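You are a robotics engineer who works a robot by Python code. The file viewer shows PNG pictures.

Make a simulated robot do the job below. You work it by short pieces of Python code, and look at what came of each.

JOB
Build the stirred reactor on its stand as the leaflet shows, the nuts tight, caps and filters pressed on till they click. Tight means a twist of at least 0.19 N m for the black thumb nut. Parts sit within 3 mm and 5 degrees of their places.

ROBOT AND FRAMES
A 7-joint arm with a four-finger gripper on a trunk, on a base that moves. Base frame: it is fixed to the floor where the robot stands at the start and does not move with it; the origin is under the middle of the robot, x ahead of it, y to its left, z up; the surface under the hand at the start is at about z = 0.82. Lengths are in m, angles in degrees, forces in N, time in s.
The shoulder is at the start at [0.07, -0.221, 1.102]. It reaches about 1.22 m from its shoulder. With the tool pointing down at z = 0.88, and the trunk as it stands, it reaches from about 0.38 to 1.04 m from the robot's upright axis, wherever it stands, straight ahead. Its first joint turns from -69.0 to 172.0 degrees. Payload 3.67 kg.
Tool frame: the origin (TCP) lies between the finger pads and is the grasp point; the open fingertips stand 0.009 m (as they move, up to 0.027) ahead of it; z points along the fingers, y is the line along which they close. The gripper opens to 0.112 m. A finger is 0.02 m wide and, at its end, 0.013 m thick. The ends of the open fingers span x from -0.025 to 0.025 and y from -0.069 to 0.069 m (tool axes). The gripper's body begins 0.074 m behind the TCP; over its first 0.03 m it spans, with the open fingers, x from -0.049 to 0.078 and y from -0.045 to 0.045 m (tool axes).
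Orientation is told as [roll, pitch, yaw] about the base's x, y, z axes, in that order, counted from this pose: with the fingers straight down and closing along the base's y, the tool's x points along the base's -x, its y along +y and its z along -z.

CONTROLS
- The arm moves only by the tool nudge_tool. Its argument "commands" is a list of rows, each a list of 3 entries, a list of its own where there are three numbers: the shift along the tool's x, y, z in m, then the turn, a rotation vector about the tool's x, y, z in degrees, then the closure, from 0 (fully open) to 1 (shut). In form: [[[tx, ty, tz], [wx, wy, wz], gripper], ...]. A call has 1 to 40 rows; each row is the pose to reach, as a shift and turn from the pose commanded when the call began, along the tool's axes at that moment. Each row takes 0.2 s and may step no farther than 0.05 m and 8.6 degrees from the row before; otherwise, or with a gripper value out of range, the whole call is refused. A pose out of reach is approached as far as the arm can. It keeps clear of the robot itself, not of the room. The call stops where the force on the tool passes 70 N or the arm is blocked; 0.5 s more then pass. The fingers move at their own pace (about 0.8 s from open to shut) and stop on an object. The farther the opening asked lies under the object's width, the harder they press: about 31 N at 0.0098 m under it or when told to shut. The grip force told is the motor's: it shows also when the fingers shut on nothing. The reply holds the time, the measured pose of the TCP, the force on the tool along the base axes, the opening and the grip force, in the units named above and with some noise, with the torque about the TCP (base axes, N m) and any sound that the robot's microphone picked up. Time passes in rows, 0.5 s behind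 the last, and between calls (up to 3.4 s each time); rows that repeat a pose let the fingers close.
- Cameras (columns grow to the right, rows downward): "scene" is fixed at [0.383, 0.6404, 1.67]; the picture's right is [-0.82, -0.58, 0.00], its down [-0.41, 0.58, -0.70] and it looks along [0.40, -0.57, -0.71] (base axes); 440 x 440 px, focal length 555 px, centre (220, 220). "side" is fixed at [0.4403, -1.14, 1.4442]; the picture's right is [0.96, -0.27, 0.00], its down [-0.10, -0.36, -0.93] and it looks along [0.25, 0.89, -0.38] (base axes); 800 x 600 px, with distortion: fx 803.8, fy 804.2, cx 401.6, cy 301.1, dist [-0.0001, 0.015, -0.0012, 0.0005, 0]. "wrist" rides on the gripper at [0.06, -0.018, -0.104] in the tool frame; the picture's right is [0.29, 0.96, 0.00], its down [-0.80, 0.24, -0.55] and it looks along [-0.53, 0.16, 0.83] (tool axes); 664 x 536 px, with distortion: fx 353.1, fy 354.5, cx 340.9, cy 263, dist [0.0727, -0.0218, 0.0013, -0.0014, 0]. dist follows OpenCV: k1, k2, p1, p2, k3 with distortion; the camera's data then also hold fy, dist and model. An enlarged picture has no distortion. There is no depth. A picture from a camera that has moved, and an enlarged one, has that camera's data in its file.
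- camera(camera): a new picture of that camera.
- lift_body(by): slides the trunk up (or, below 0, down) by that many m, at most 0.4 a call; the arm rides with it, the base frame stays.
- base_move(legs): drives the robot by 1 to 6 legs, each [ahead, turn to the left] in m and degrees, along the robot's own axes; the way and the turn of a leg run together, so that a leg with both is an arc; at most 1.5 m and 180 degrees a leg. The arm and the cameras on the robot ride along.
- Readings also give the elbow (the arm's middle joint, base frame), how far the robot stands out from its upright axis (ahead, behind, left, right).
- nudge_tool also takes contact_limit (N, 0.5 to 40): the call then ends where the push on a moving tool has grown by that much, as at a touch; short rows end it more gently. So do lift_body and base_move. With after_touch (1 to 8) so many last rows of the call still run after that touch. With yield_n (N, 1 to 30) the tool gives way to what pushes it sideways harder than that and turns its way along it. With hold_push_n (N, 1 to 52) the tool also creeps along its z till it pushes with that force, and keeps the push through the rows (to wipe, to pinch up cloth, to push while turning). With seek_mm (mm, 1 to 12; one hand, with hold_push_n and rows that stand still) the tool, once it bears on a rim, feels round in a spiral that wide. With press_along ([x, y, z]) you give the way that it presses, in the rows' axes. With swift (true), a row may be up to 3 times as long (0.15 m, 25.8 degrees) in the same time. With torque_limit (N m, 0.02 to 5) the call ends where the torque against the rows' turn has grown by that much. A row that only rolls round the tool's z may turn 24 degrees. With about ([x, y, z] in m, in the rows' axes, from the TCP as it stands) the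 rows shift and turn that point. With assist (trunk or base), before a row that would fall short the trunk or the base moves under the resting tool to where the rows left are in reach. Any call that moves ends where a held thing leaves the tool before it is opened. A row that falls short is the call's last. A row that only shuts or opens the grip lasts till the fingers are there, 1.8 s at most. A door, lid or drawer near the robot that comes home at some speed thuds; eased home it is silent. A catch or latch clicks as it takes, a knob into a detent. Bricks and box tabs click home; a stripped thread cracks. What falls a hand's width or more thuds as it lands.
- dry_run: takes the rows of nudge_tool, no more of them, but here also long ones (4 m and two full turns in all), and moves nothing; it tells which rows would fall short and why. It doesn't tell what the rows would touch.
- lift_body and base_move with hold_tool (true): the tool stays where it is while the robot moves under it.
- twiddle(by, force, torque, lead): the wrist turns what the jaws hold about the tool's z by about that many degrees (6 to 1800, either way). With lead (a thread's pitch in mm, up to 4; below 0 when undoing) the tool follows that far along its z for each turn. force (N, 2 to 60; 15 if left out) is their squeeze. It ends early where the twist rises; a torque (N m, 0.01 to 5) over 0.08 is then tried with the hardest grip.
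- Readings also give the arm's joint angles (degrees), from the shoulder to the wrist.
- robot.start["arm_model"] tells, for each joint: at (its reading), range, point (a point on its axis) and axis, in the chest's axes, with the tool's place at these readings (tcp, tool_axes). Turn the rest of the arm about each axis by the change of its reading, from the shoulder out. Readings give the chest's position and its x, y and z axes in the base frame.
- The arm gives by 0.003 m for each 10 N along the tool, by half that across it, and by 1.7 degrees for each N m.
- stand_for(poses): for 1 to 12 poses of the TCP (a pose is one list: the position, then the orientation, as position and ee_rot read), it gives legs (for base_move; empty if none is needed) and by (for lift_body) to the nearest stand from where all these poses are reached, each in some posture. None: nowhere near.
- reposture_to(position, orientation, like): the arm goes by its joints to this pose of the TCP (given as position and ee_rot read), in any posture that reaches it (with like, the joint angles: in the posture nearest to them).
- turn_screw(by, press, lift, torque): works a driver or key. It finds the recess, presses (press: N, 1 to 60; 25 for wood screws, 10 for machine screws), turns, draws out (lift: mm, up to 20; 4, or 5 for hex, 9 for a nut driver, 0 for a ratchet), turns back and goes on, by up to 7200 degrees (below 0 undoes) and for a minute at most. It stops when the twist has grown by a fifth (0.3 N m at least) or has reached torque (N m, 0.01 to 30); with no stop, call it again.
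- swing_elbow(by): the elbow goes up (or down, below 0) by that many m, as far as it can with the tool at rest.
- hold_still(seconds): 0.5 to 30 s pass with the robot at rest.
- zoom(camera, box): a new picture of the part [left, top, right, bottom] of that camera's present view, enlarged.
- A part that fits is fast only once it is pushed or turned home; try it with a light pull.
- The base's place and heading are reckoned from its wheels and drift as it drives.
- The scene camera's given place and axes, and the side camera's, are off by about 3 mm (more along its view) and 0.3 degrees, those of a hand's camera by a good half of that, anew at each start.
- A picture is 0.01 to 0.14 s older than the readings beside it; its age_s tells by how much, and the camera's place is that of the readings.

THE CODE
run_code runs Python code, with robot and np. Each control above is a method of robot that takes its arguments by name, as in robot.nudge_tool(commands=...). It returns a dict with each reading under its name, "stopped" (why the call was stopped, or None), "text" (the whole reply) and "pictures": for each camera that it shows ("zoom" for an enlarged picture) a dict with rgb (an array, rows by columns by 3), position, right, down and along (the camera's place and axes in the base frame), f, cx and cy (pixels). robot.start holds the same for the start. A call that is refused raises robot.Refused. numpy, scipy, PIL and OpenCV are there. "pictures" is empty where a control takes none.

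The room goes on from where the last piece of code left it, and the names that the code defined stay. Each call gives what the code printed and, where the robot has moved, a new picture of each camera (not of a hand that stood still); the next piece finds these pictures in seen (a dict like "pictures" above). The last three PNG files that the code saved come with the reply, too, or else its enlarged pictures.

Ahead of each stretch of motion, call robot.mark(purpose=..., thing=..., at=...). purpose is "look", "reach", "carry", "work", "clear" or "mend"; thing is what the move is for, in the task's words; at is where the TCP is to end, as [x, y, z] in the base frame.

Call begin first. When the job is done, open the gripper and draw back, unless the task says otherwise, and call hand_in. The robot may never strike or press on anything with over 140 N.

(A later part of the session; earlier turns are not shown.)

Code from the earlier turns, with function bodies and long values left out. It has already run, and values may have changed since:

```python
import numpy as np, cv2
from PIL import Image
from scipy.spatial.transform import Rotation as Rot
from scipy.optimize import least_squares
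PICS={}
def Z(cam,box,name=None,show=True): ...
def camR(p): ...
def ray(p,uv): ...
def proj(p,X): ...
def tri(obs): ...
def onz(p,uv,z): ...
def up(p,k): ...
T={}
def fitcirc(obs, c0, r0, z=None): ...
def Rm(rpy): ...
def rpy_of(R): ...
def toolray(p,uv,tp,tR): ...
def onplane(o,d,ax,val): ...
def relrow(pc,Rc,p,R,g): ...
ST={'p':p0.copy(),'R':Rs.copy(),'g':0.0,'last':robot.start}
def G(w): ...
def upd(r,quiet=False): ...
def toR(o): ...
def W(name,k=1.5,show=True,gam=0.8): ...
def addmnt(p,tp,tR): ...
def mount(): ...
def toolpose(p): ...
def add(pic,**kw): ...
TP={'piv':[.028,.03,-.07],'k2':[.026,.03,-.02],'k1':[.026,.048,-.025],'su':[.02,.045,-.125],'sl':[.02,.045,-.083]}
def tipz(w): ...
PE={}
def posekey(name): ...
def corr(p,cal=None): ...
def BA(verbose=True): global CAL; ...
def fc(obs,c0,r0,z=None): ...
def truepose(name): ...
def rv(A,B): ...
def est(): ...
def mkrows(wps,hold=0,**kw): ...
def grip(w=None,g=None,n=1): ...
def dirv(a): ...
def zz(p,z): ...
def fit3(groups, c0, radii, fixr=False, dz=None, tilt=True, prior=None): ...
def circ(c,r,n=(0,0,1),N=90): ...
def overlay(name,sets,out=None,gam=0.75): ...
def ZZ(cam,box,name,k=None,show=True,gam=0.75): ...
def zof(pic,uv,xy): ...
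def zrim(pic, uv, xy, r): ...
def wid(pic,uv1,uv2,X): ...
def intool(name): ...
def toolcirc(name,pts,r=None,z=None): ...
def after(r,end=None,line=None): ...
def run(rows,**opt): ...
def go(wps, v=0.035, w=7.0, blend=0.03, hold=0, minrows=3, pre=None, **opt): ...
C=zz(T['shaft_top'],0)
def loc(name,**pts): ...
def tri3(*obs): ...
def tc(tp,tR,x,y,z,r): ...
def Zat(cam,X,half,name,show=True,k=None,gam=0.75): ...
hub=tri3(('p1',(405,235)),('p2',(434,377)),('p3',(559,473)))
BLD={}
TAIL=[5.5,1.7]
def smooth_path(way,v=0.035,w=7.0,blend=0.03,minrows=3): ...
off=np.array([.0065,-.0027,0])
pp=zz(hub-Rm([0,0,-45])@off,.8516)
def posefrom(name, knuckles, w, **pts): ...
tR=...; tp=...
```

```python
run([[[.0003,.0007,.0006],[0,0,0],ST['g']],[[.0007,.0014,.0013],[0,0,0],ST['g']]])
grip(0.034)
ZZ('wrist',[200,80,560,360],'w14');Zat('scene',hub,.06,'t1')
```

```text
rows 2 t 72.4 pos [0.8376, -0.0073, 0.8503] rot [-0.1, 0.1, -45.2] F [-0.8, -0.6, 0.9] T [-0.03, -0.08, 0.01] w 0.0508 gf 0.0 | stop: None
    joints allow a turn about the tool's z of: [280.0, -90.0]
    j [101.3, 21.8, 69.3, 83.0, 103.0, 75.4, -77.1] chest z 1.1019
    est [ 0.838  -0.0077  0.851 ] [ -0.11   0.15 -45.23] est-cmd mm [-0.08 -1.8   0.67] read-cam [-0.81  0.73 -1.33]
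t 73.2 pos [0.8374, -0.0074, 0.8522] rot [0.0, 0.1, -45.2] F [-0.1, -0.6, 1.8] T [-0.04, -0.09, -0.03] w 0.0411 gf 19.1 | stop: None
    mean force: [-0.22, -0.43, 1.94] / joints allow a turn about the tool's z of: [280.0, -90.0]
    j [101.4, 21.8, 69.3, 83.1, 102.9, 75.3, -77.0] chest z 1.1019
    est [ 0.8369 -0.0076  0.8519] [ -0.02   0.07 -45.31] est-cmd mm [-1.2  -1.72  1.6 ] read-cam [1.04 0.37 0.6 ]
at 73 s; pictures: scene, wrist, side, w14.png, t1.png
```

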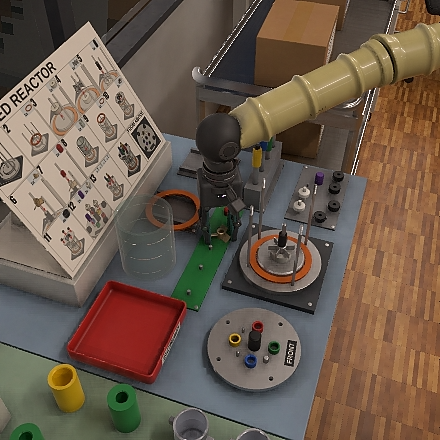

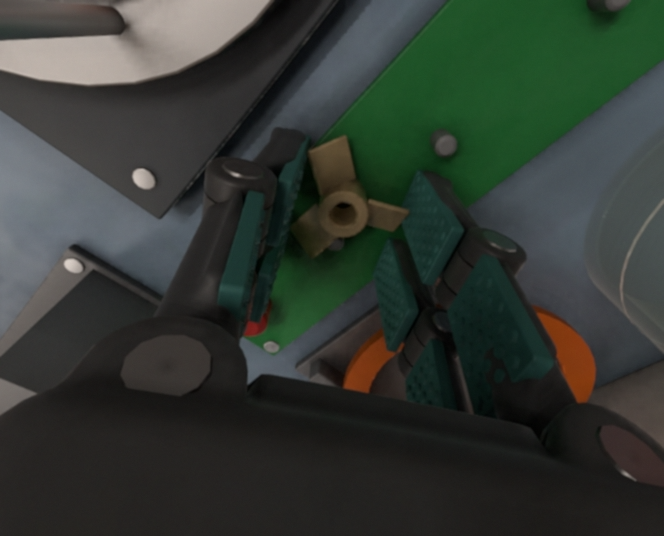

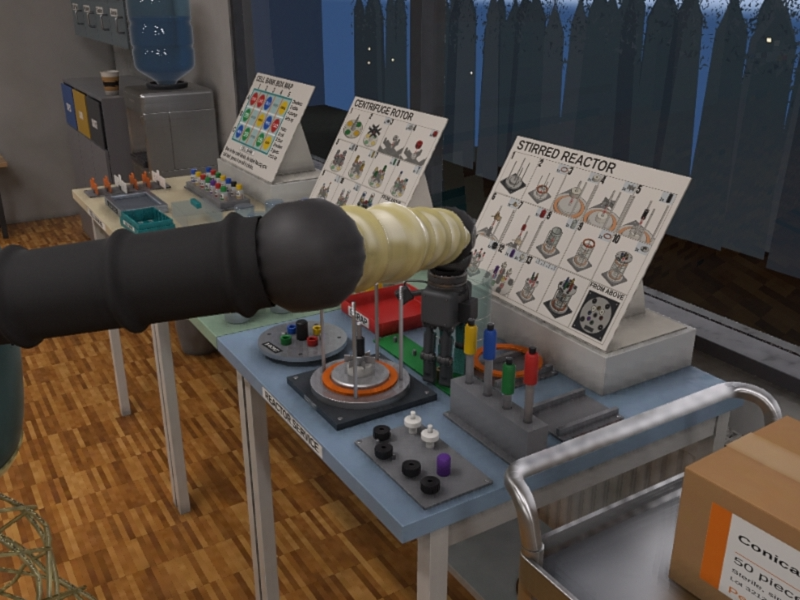

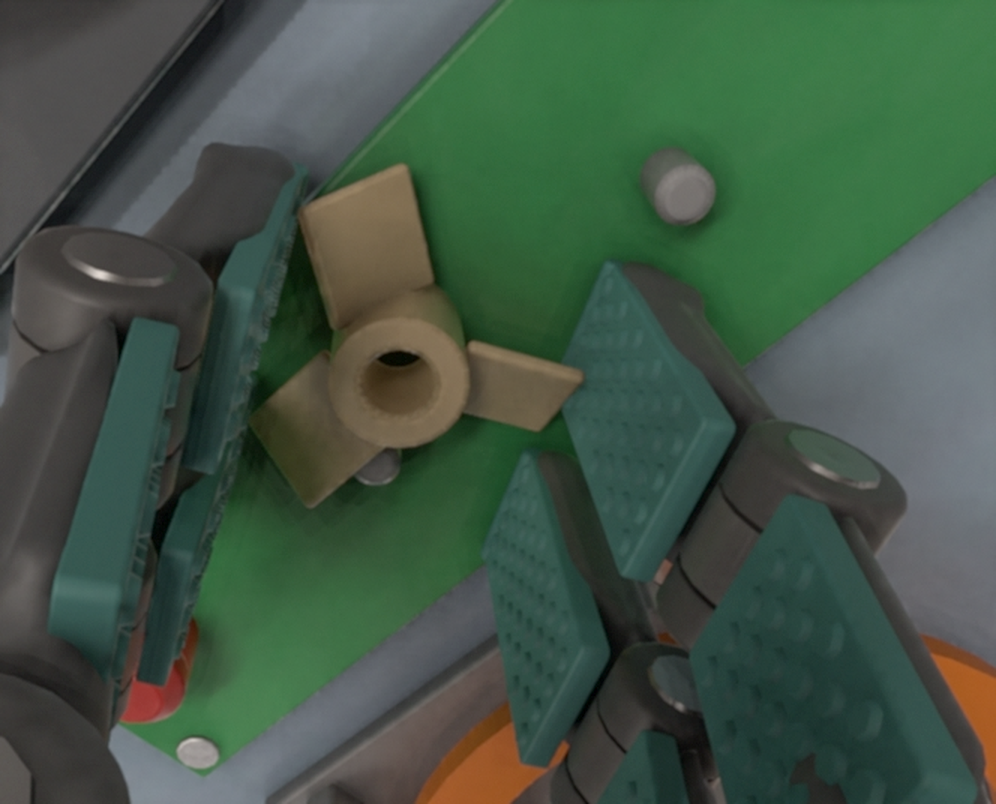

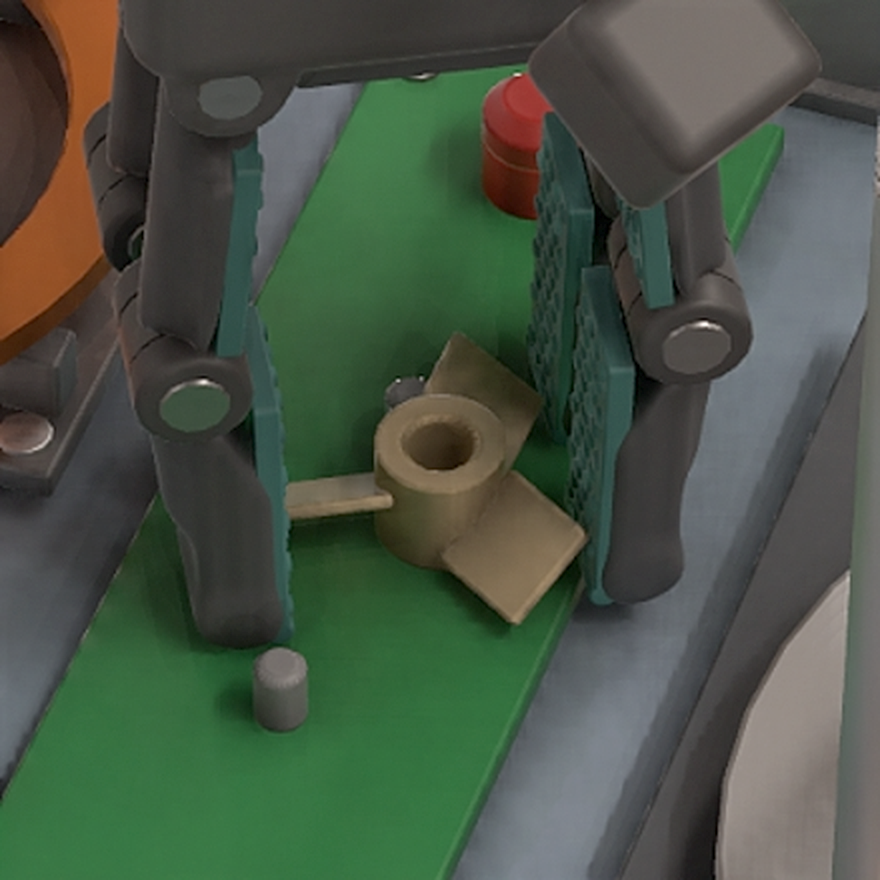

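```python
off=np.array([.0067,-.0027,0]); cs=zz(C+[.0003,.0004,0]-Rm([0,0,-85])@off,0)
robot.mark(purpose='carry',thing='brass impeller',at=list(zz(cs,.942)))
go([(zz(ST['cp'],.93),),(zz(ST['cp'],1.06),-58),(zz(cs,1.06),-85),(zz(cs,.976),-85)],blend=0.04,v=0.03)
ZZ('wrist',[140,0,640,290],'w15',k=2);ZZ('scene',[255,185,325,255],'a7');ZZ('side',[310,260,410,335],'a8')
```

```text
rows 19 t 77.3 pos [0.6948, -0.0154, 0.9768] rot [-0.2, 0.1, -85.2] F [-0.3, 0.1, 0.1] T [0.0, 0.0, 0.03] w 0.0411 gf 18.9 | stop: None
    joints allow a turn about the tool's z of: [230.0, -150.0]
    j [116.3, 28.9, 68.1, 105.3, 110.6, 76.5, -25.3] chest z 1.1013
    est [ 0.6943 -0.0157  0.9767] [ -0.25   0.09 -85.18] est-cmd mm [-1.09 -0.98  0.72] read-cam [1.02 0.62 0.17]
at 77 s; pictures: scene, wrist, side, w15.png, a7.png, a8.png
```

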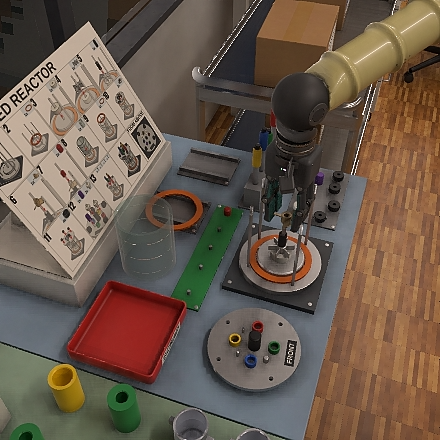

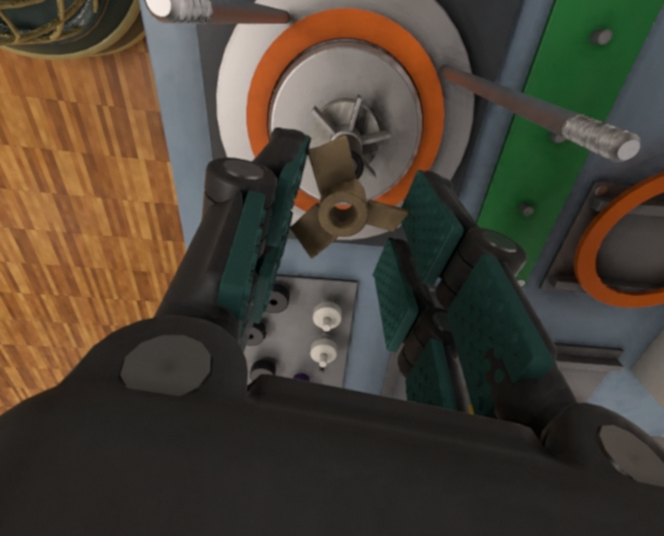

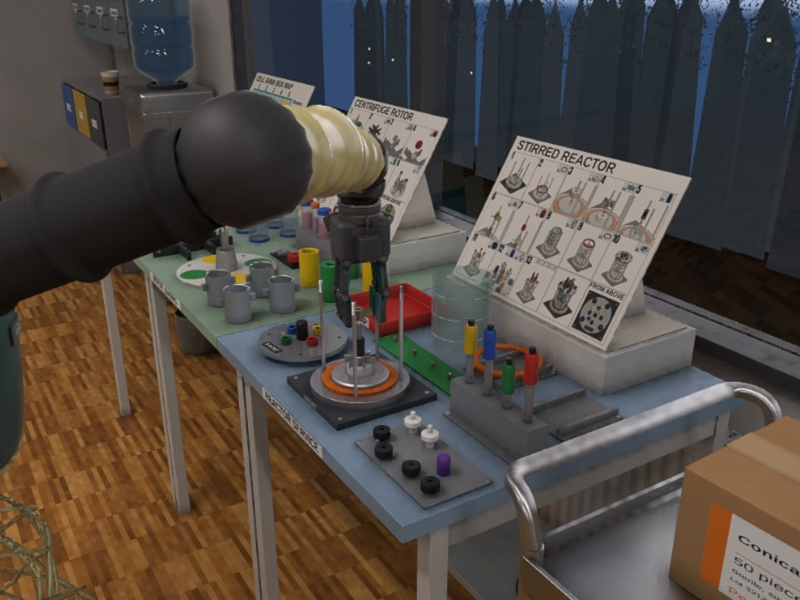

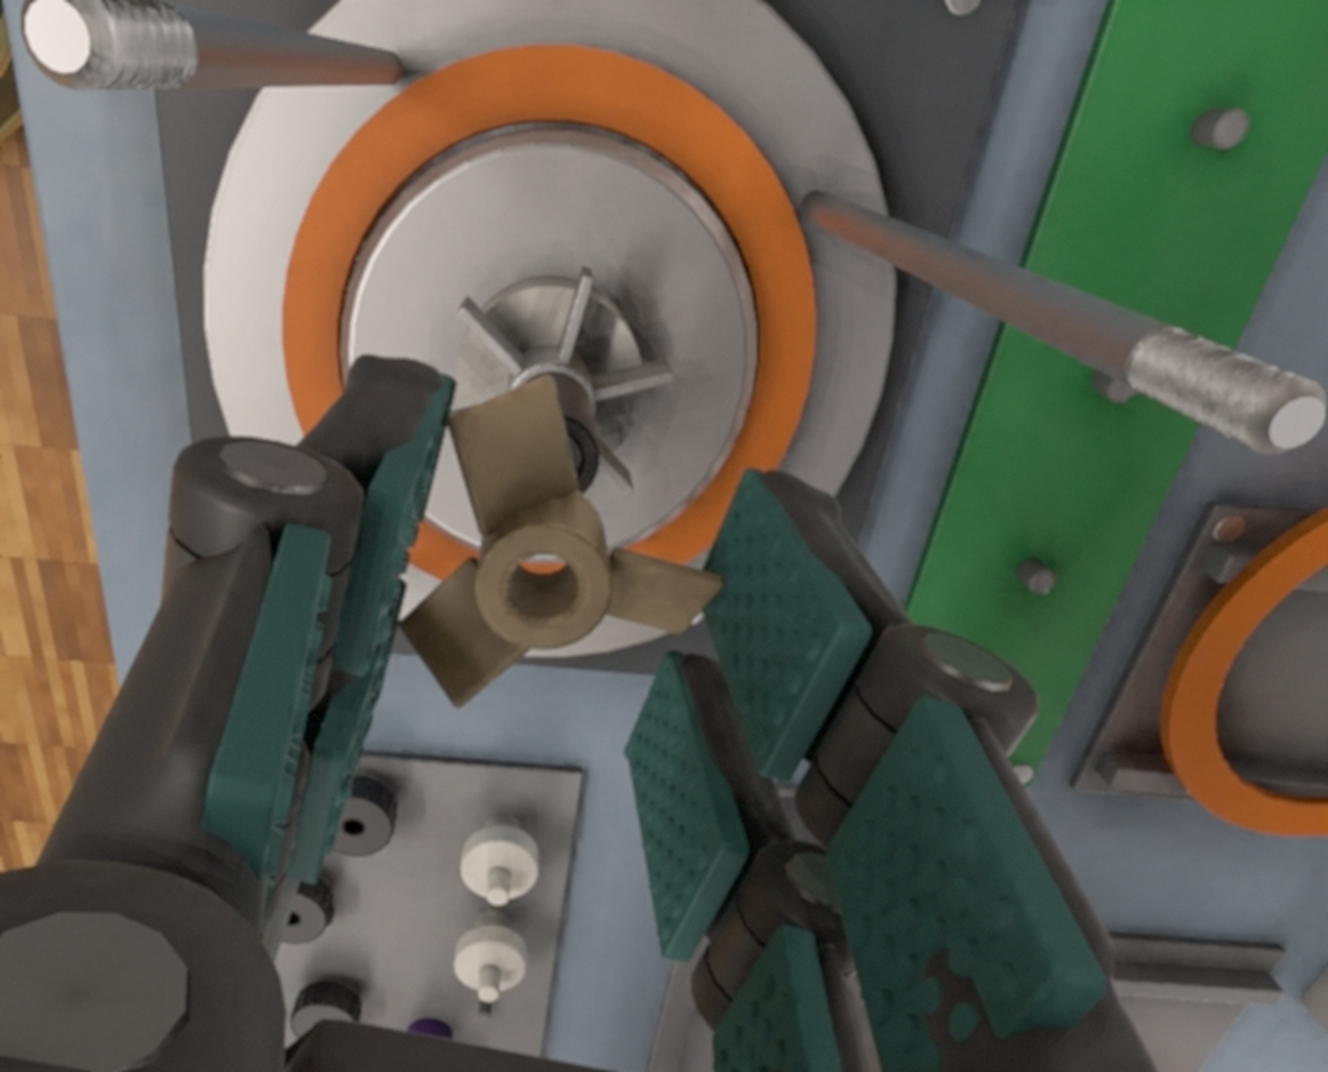

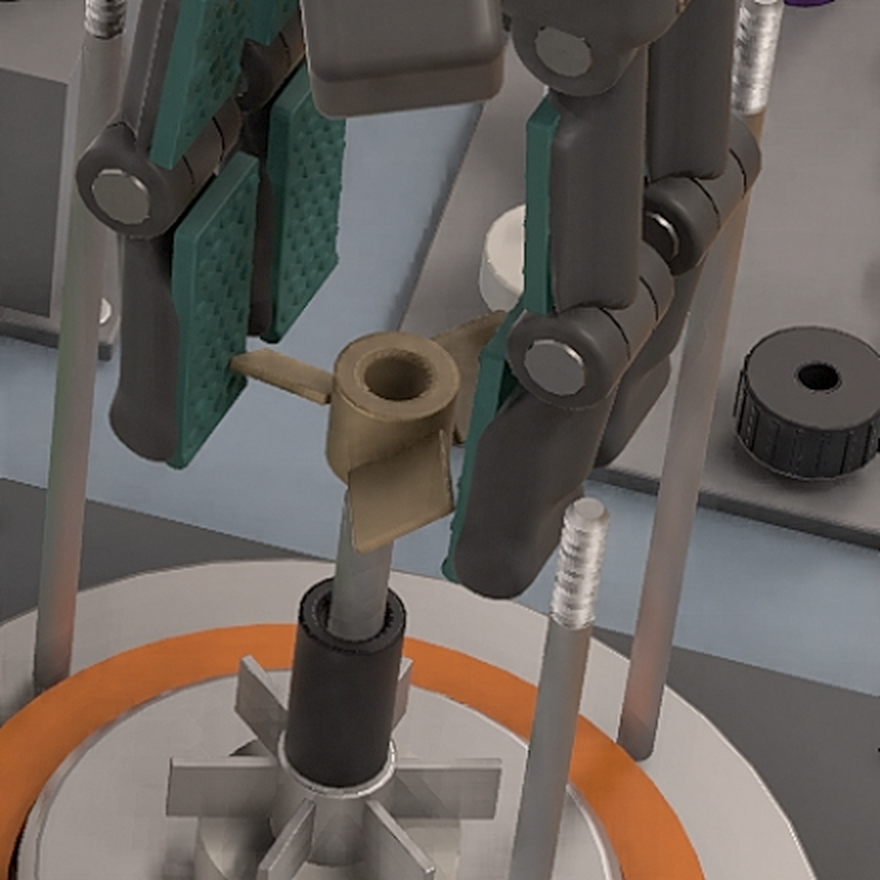

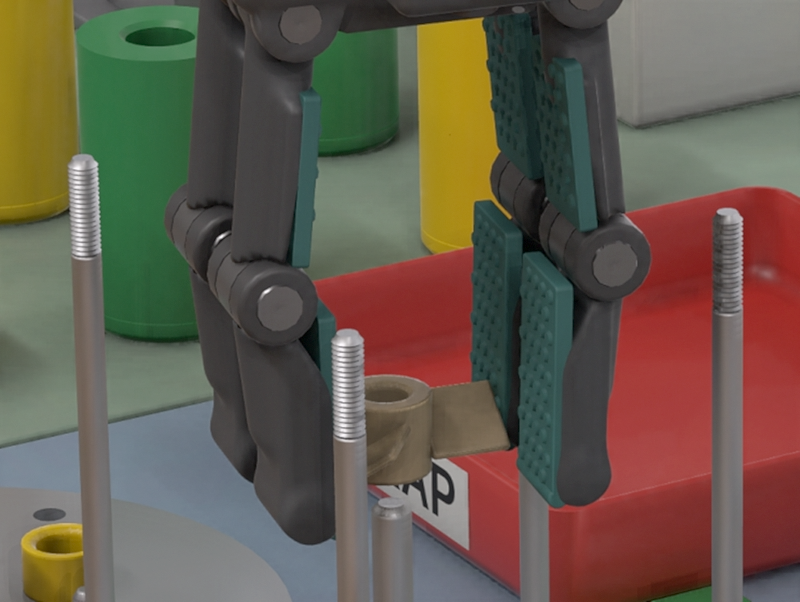

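```python
tp,tR=loc('w15',FL_top=(57,36),BL_top=(1296,422),filt1=(498,898),filt2=(488,993),nut1=(353,827),ringAs=(1228,529))
X=tri3(('w15',(543,588)),('a7',(397,374)),('a8',(384,393))); print(tR.T@(X-tp)*1000)
d=C-zz(X,0); print(d*1000)
assert np.linalg.norm(d)<0.0025
cs=zz(ST['cp']+d*0.6,0)
go([(zz(cs,.972),),(zz(cs,.9385),)],v=0.005,blend=0.002,contact_limit=7)
ZZ('side',[295,290,428,390],'t2');ZZ('scene',[250,195,320,265],'t1')
```

```text
loc [ 0.6944 -0.0152  0.9766] [ -0.24   0.11 -85.22] shift mm [ 0.61  0.79 -0.08] max res 0.7 true-cmd [-0.95 -0.48  0.56]
tri [ 0.6907 -0.0096  0.9641] [0.19, 0.23, 0.12]
[ 5.8721 -3.2268 12.5187]
[1.1392 0.9177 0.    ]
rows 10 t 78.9 pos [0.6974, -0.0143, 0.9673] rot [-0.3, 0.1, -85.2] F [-1.3, -0.4, -0.3] T [0.02, 0.03, -0.01] w 0.0411 gf 19.2 | stop: stopped in row 5: the force on the tool changed by as much as was asked; the commanded pose now lies on the row's line, as far along as the tool got
    joints allow a turn about the tool's z of: [230.0, -150.0] / stopped in row 5: the force on the tool changed by as much as was asked; the commanded pose now lies on the row's line, as far along as the tool got
    j [115.7, 28.7, 67.7, 105.2, 110.0, 75.9, -25.3] chest z 1.1017
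    est [ 0.6971 -0.0144  0.9671] [ -0.23   0.16 -85.06] est-cmd mm [ 1.02 -0.23  0.01] read-cam [0.64 0.22 0.33]
at 79 s; pictures: scene, wrist, side, t2.png, t1.png
```

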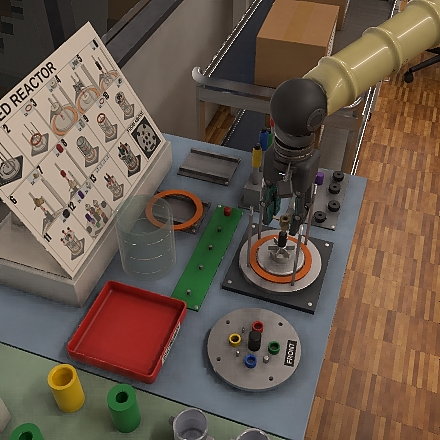

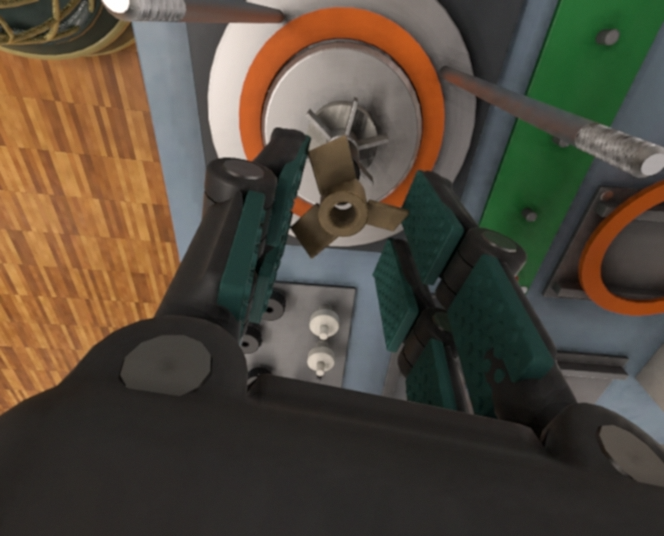

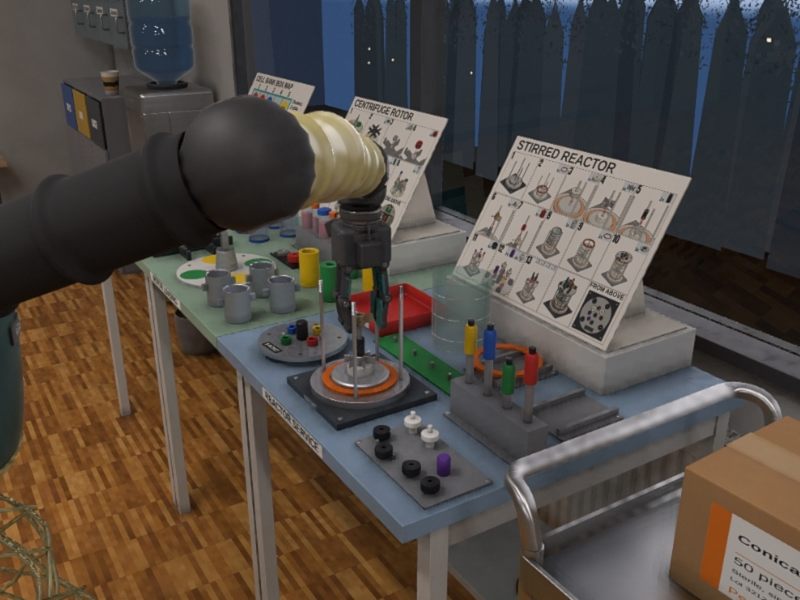

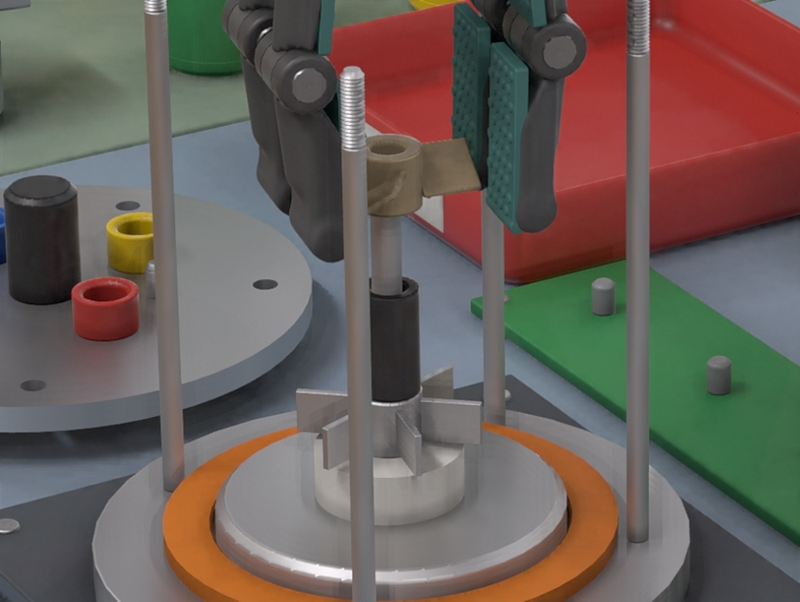

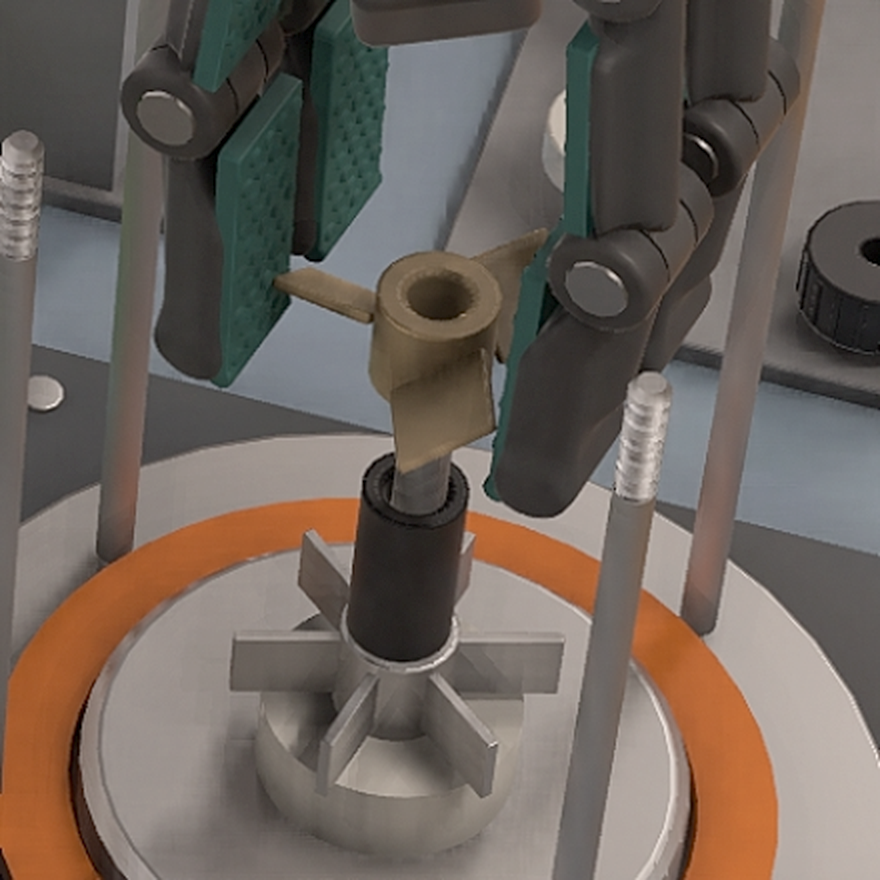

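```python
X=tri3(('t1',(439,294)),('t2',(394,148))); d=C-zz(X,0); print(d*1000)
cs=zz(ST['cp']+d*0.8,0)
go([(zz(cs,.9665),),(zz(cs,.9390),)],v=0.004,blend=0.001,contact_limit=8)
ZZ('side',[295,290,428,390],'t2')
```

```text
tri [ 0.6937 -0.0097  0.9539] [0.68, 0.68]
[-1.8685  1.048   0.    ]
rows 10 t 81.4 pos [0.6954, -0.0142, 0.944] rot [0.2, 0.0, -85.3] F [3.8, 0.0, 0.9] T [-0.02, -0.05, 0.0] w 0.0411 gf 19.6 | stop: stopped in row 10: the force on the tool changed by as much as was asked; the commanded pose now lies on the row's line, as far along as the tool got
    joints allow a turn about the tool's z of: [230.0, -150.0] / stopped in row 10: the force on the tool changed by as much as was asked; the commanded pose now lies on the row's line, as far along as the tool got
    j [114.6, 28.6, 66.5, 106.2, 108.1, 74.0, -24.1] chest z 1.1016
    est [ 0.6949 -0.0145  0.9435] [  0.22   0.07 -85.3 ] est-cmd mm [ 0.37 -1.1   0.  ] read-cam [0.93 0.5  0.98]
at 81 s; pictures: scene, wrist, side, t2.png
```

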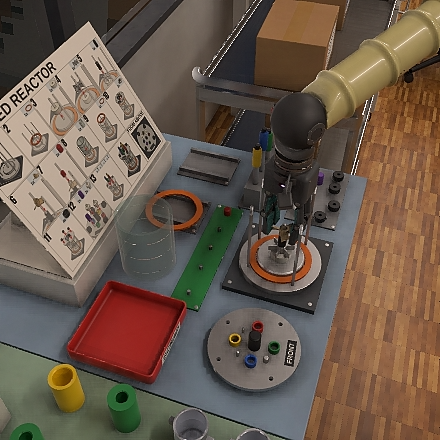

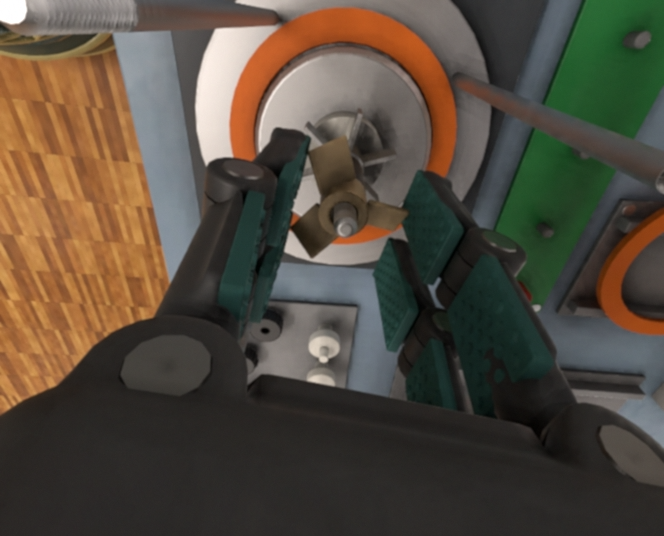

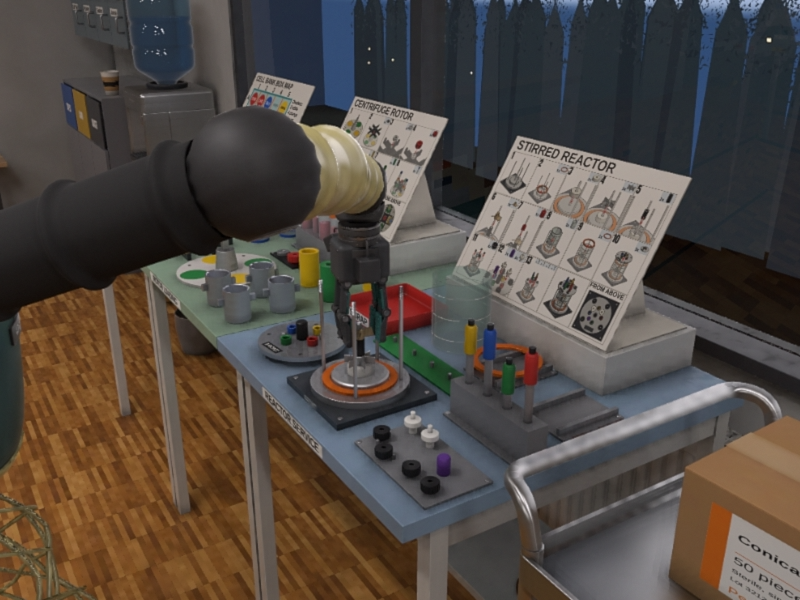

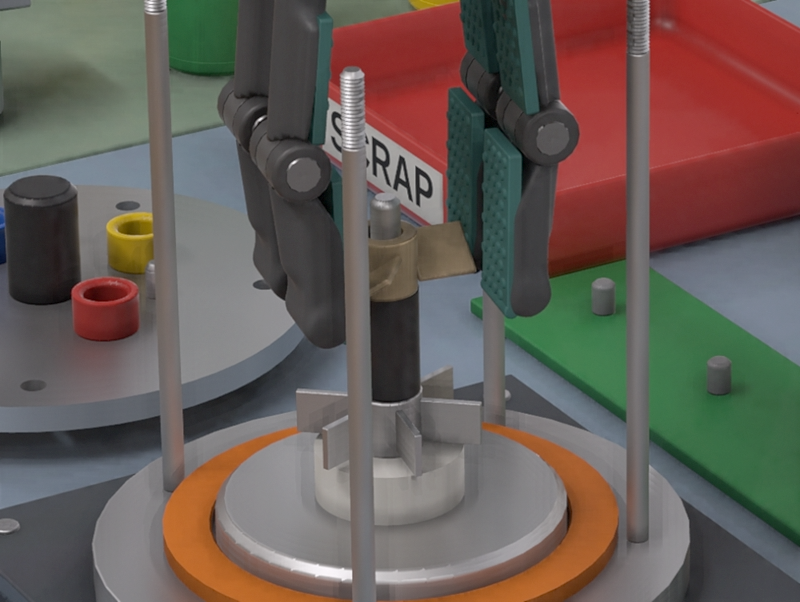

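```python
BA(['redcap_top','shaft_top','strip2'])
Zat('scene',T['redcap_top']-[0,0,.007],.03,'r1')
q=PICS['w13']; u,v=proj(corr(q),T['redcap_top'])[0]
Image.fromarray(q['rgb'][int(v)-140:int(v)+120,0:300]).resize((900,780),Image.LANCZOS).save('t3.png')
q=PICS['w12']; u,v=proj(corr(q),T['redcap_top'])[0]
Image.fromarray(q['rgb'][int(v)-80:int(v)+80,int(u)-80:int(u)+80]).resize((800,800),Image.LANCZOS).save('t4.png')
```

```text
rms 0.55873149585761
scene [ 1.15 -0.53  2.73] [-0.066 -0.157  0.305] sd [0.9  0.97 1.61]
side [ 1.31 -0.32  0.77] [-0.051 -0.022 -0.009] sd [1.37 1.74 1.99]
wrist [-1.46 -0.33  2.56] [ 0.01   0.106 -0.074] sd [0.14 0.21 0.44]
 pose [0.6127 0.0378 1.1441] [-0.71  0.41 -0.51] [ 0.01 -0.01 -0.05] sd [0.4  0.37 0.6 ]
 pose [0.6148 0.0372 1.0299] [0.39 0.45 0.09] [-0.04 -0.01  0.  ] sd [0.36 0.32 0.38]
 pose [0.6685 0.0514 1.0823] [-0.06 -0.05 -0.48] [ 0.03  0.   -0.02] sd [0.31 0.3  0.36]
 pose [0.6674 0.0478 1.081 ] [-0.49  0.15 -0.04] [-0.01 -0.06  0.02] sd [0.32 0.31 0.38]
 pose [0.6662 0.0498 1.0978] [-0.47  0.62 -0.45] [-0.02 -0.08  0.  ] sd [0.33 0.31 0.4 ]
 pose [0.6708 0.0427 1.0811] [0.48 0.7  0.09] [ 0.03 -0.01 -0.03] sd [0.32 0.31 0.38]
 pose [0.5827 0.1363 1.2212] [-0.94 -0.44  1.62] [-0.09 -0.06  0.05] sd [0.41 0.44 0.48]
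 pose [0.3718 0.3021 1.2574] [ 0.35 -0.34  0.52] [-0.05 -0.06  0.07] sd [0.6  0.65 0.84]
 pose [0.7617 0.2066 0.9586] [ 0.5  -0.31  0.33] [-0.01  0.    0.03] sd [0.41 0.49 0.64]
 pose [0.7778 0.1421 0.9566] [-0.09 -0.58  1.15] [-0.01 -0.    0.  ] sd [0.44 0.56 0.78]
 pose [0.7948 0.0883 0.9736] [ 1.06  0.36 -0.3 ] [ 0.01 -0.    0.01] sd [0.44 0.56 0.84]
 pose [0.6695 0.0501 1.0361] [-0.15  0.23 -0.19] [0.   0.01 0.01] sd [0.72 0.47 0.81]
 pose [0.7812 0.0215 0.9581] [-0.05 -0.47 -0.  ] [ 0.02  0.   -0.02] sd [0.47 0.42 0.64]
 pose [ 0.9029 -0.133   1.0046] [-0.6  -0.66 -1.53] [ 0.01  0.02 -0.05] sd [0.47 0.48 0.46]
 pose [ 0.901  -0.1354  0.9642] [ 0.69  0.1  -0.04] [-0.01  0.01 -0.01] sd [0.5  0.52 0.52]
  outlier knob_top w1a [0.6 2.6]
  outlier nut4 w1 [-1.5  2. ]
  outlier redcap_top w12 [2.2 1.7]
  outlier to2 g4a [-3.6 -0.5]
shaft_top [ 0.6919 -0.0088  0.9405] [0.37 0.42 0.6 ]
strip2 [ 0.886  -0.0776  0.8235] [0.8  0.78 1.1 ]
redcap_top [ 0.8578 -0.0673  0.8384] [0.93 1.07 1.47]
at 81 s; pictures: r1.png, t3.png, t4.png
```

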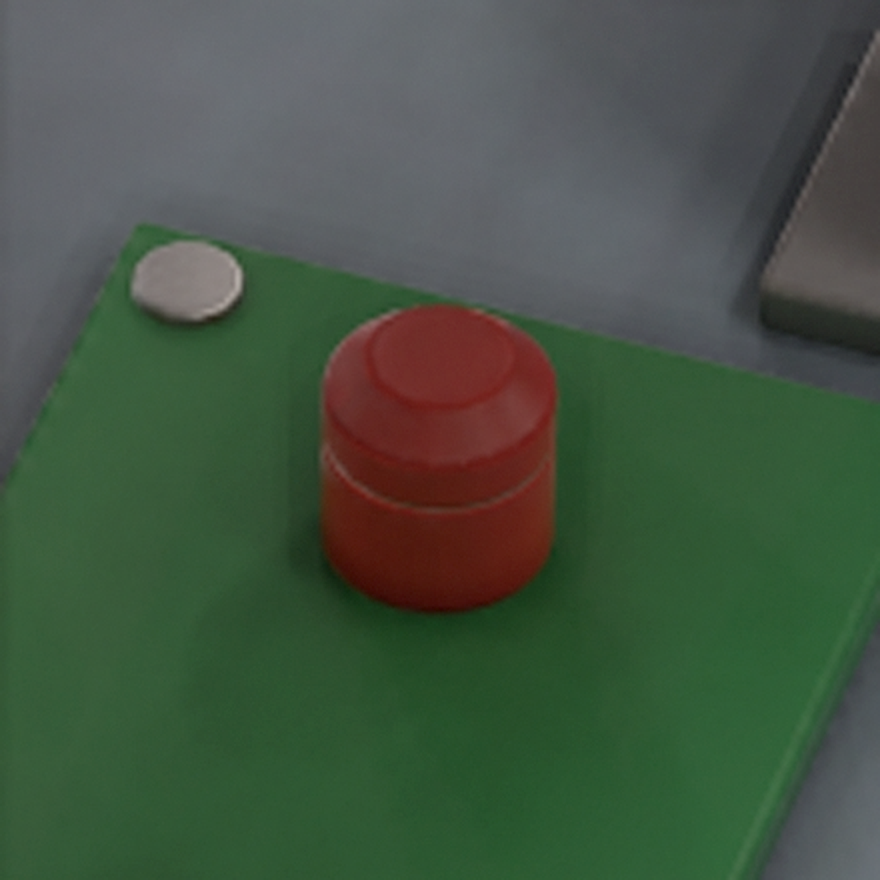

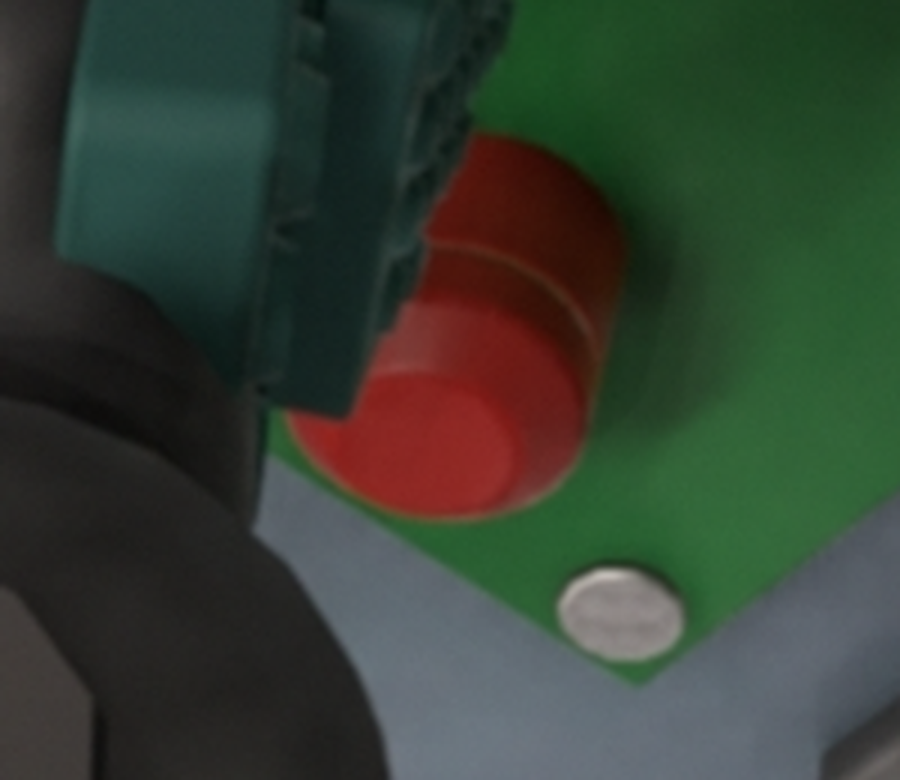

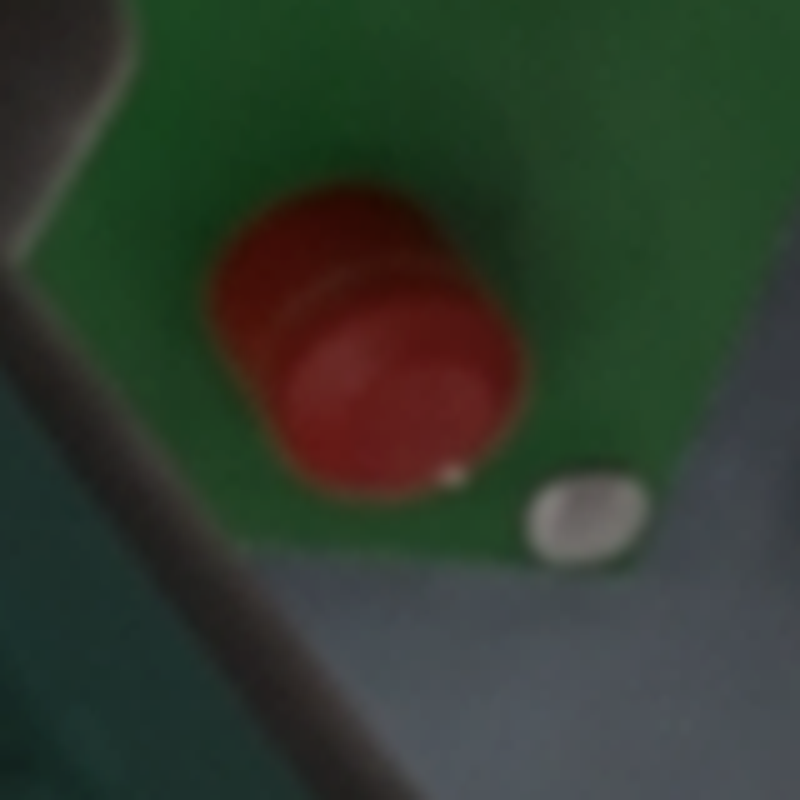

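```python
v=fc([('r1',[(322,530),(440,612),(553,535),(360,587),(520,585)])],[.858,-.067,.8236],.008,z=.8238); print(v)
print(zof('r1',(442,357),v[0]))
pc=np.array([v[0][0],v[0][1],.8530])
cs=zz(ST['cp'],0)
robot.mark(purpose='clear',thing='brass impeller',at=list(zz(cs,1.04)))
go([(zz(cs,1.04),)],v=0.03,pre=0.049)
robot.mark(purpose='reach',thing='red cap',at=list(pc))
go([(zz(pc,1.05),-76,G(.028)),(zz(pc,.92),),(pc,)],blend=0.03,v=0.03)
ZZ('wrist',[200,80,560,360],'w16');Zat('scene',pc-[0,0,.01],.06,'t1')
```

```text
(array([ 0.8575, -0.067 ,  0.0079]), np.float64(0.1))
0.840287333403499
rows 7 t 83.9 pos [0.6932, -0.0121, 1.041] rot [0.1, -0.1, -85.3] F [-0.1, -0.4, -0.6] T [0.06, 0.01, 0.02] w 0.0486 gf 0.0 | stop: None
    joints allow a turn about the tool's z of: [230.0, -150.0]
    j [120.2, 28.8, 70.1, 103.7, 114.6, 80.2, -26.6] chest z 1.1016
    est [ 0.6932 -0.0125  1.0412] [  0.19   0.08 -85.26] est-cmd mm [-1.32  0.88  1.16] read-cam [-0.1   0.74 -0.32]
rows 17 t 87.6 pos [0.8562, -0.0681, 0.852] rot [0.0, 0.3, -76.1] F [-0.2, 0.4, -0.1] T [-0.01, -0.02, 0.02] w 0.0279 gf 0.1 | stop: None
    joints allow a turn about the tool's z of: [250.0, -120.0]
    j [103.8, 25.2, 65.3, 82.4, 105.6, 73.5, -51.7] chest z 1.0995
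    est [ 0.8557 -0.0679  0.8522] [ -0.05   0.23 -76.05] est-cmd mm [-1.74 -0.86 -0.81] read-cam [ 0.91 -0.41 -0.38]
at 88 s; pictures: scene, wrist, side, w16.png, t1.png
```

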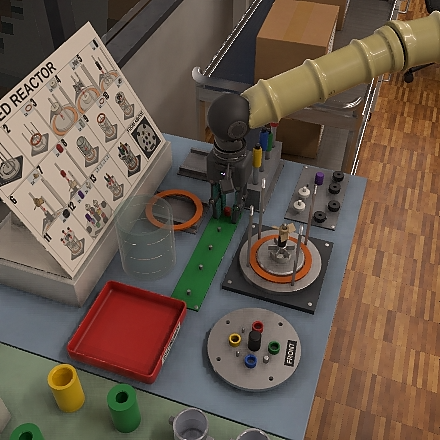

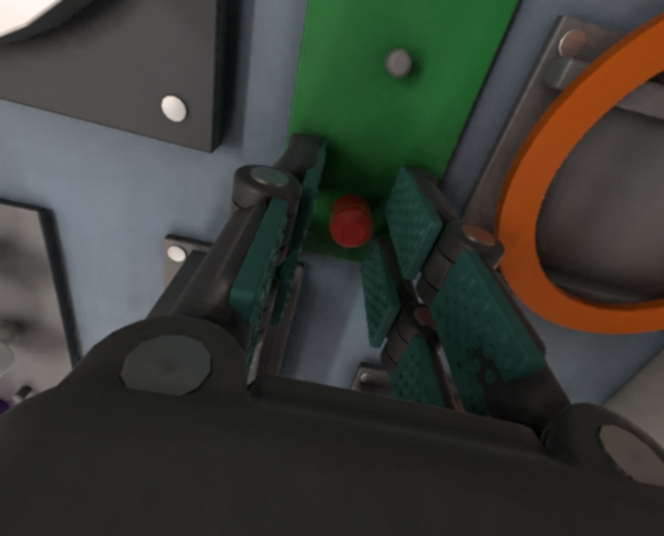

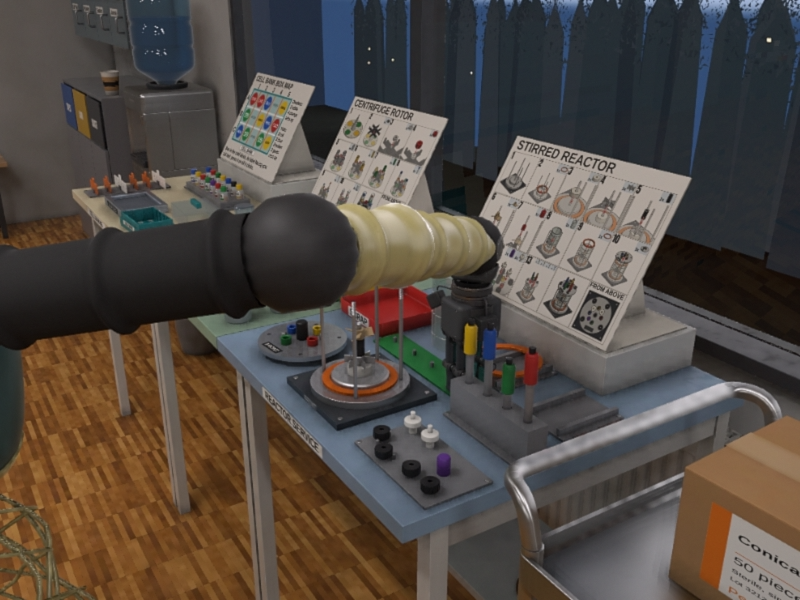

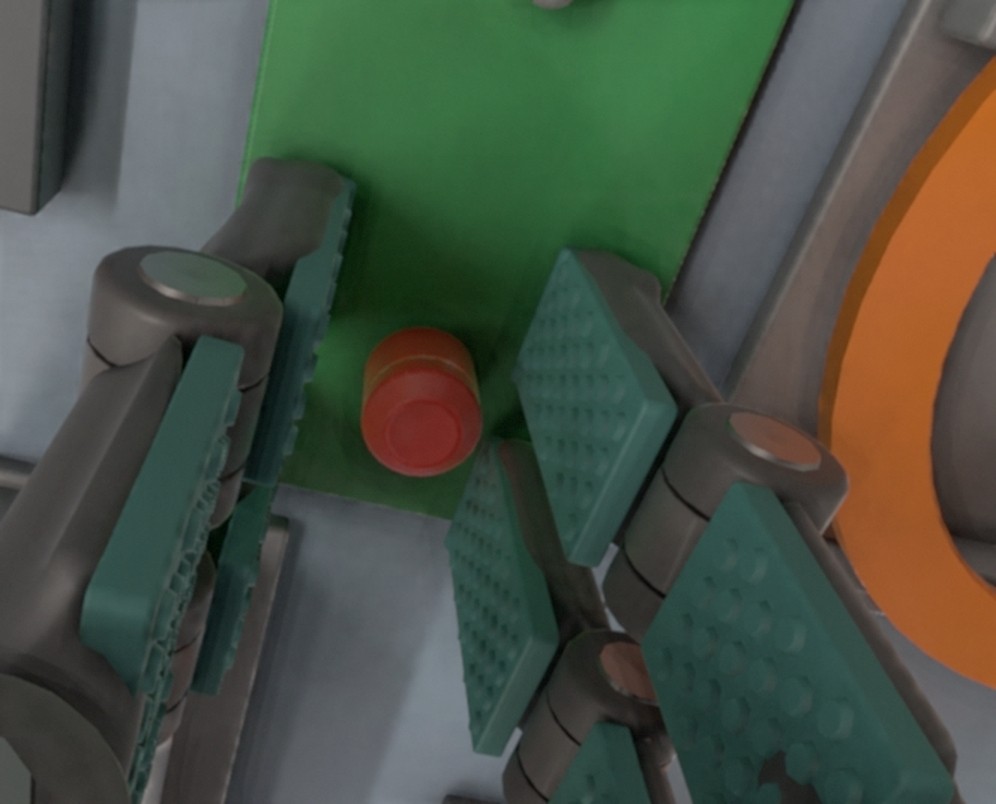

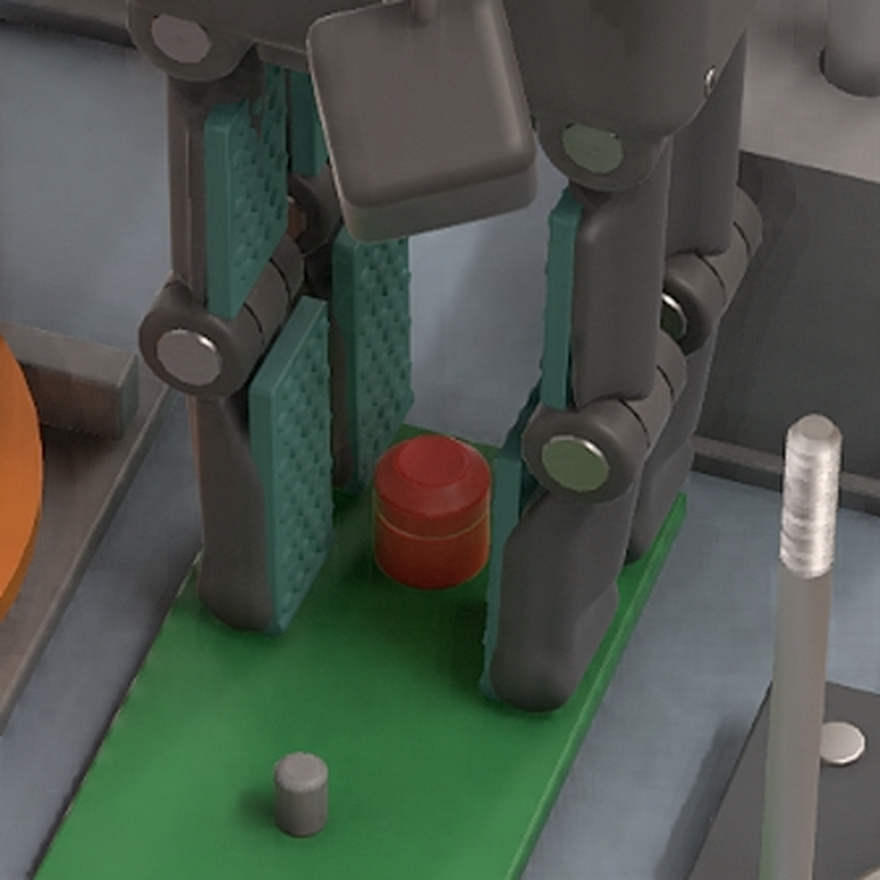

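```python
X=onz(intool('w16'),(423,434),.8522-.8400); print(X*1000)
run([[[X[0]*.7,X[1]*.7,-.0003],[0,0,0],G(.021)]])
grip(0.002)
cs=zz(C+[.0003,.0003,0],0)
robot.mark(purpose='carry',thing='red cap',at=list(zz(cs,.96)))
go([(zz(ST['cp'],1.06),),(zz(cs,1.06),-85),(zz(cs,.975),-85)],blend=0.045,v=0.03)
ZZ('wrist',[140,0,640,290],'w17',k=2);ZZ('scene',[255,185,325,255],'a9');ZZ('side',[310,260,410,335],'a10')
```

```text
[ 0.2077  2.1405 12.2   ]
rows 1 t 88.3 pos [0.8571, -0.0672, 0.8526] rot [0.0, 0.3, -76.1] F [-0.9, -1.1, -0.2] T [-0.02, -0.01, 0.0] w 0.0209 gf 0.0 | stop: None
    joints allow a turn about the tool's z of: [250.0, -120.0]
    j [103.7, 25.1, 65.3, 82.1, 105.6, 73.5, -51.9] chest z 1.0995
    est [ 0.8576 -0.0675  0.852 ] [ -0.14   0.13 -76.07] est-cmd mm [-1.26 -0.99 -1.33] read-cam [-1.08  0.63  1.26]
t 88.9 pos [0.8573, -0.0675, 0.8522] rot [0.0, 0.3, -76.1] F [0.1, 0.2, 0.3] T [0.01, 0.0, 0.02] w 0.0117 gf 30.6 | stop: None
    mean force: [-0.06, 0.19, 0.72] / joints allow a turn about the tool's z of: [250.0, -120.0]
    j [103.7, 25.1, 65.3, 82.0, 105.6, 73.5, -51.9] chest z 1.0995
    est [ 0.8578 -0.0678  0.8516] [ -0.14   0.15 -76.08] est-cmd mm [-1.09 -1.27 -1.67] read-cam [-1.02  0.59  1.14]
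rows 20 t 93.3 pos [0.6915, -0.0092, 0.9759] rot [-0.1, -0.2, -84.9] F [0.8, -0.5, 0.4] T [-0.01, -0.03, 0.01] w 0.0117 gf 30.7 | stop: None
    joints allow a turn about the tool's z of: [230.0, -150.0]
    j [116.4, 28.2, 67.8, 105.6, 110.4, 76.2, -24.9] chest z 1.1037
    est [ 0.6913 -0.0088  0.9755] [ -0.15  -0.21 -84.85] est-cmd mm [-0.76 -0.36  0.48] read-cam [ 0.3  -0.89  0.83]
at 93 s; pictures: scene, wrist, side, w17.png, a9.png, a10.png
```

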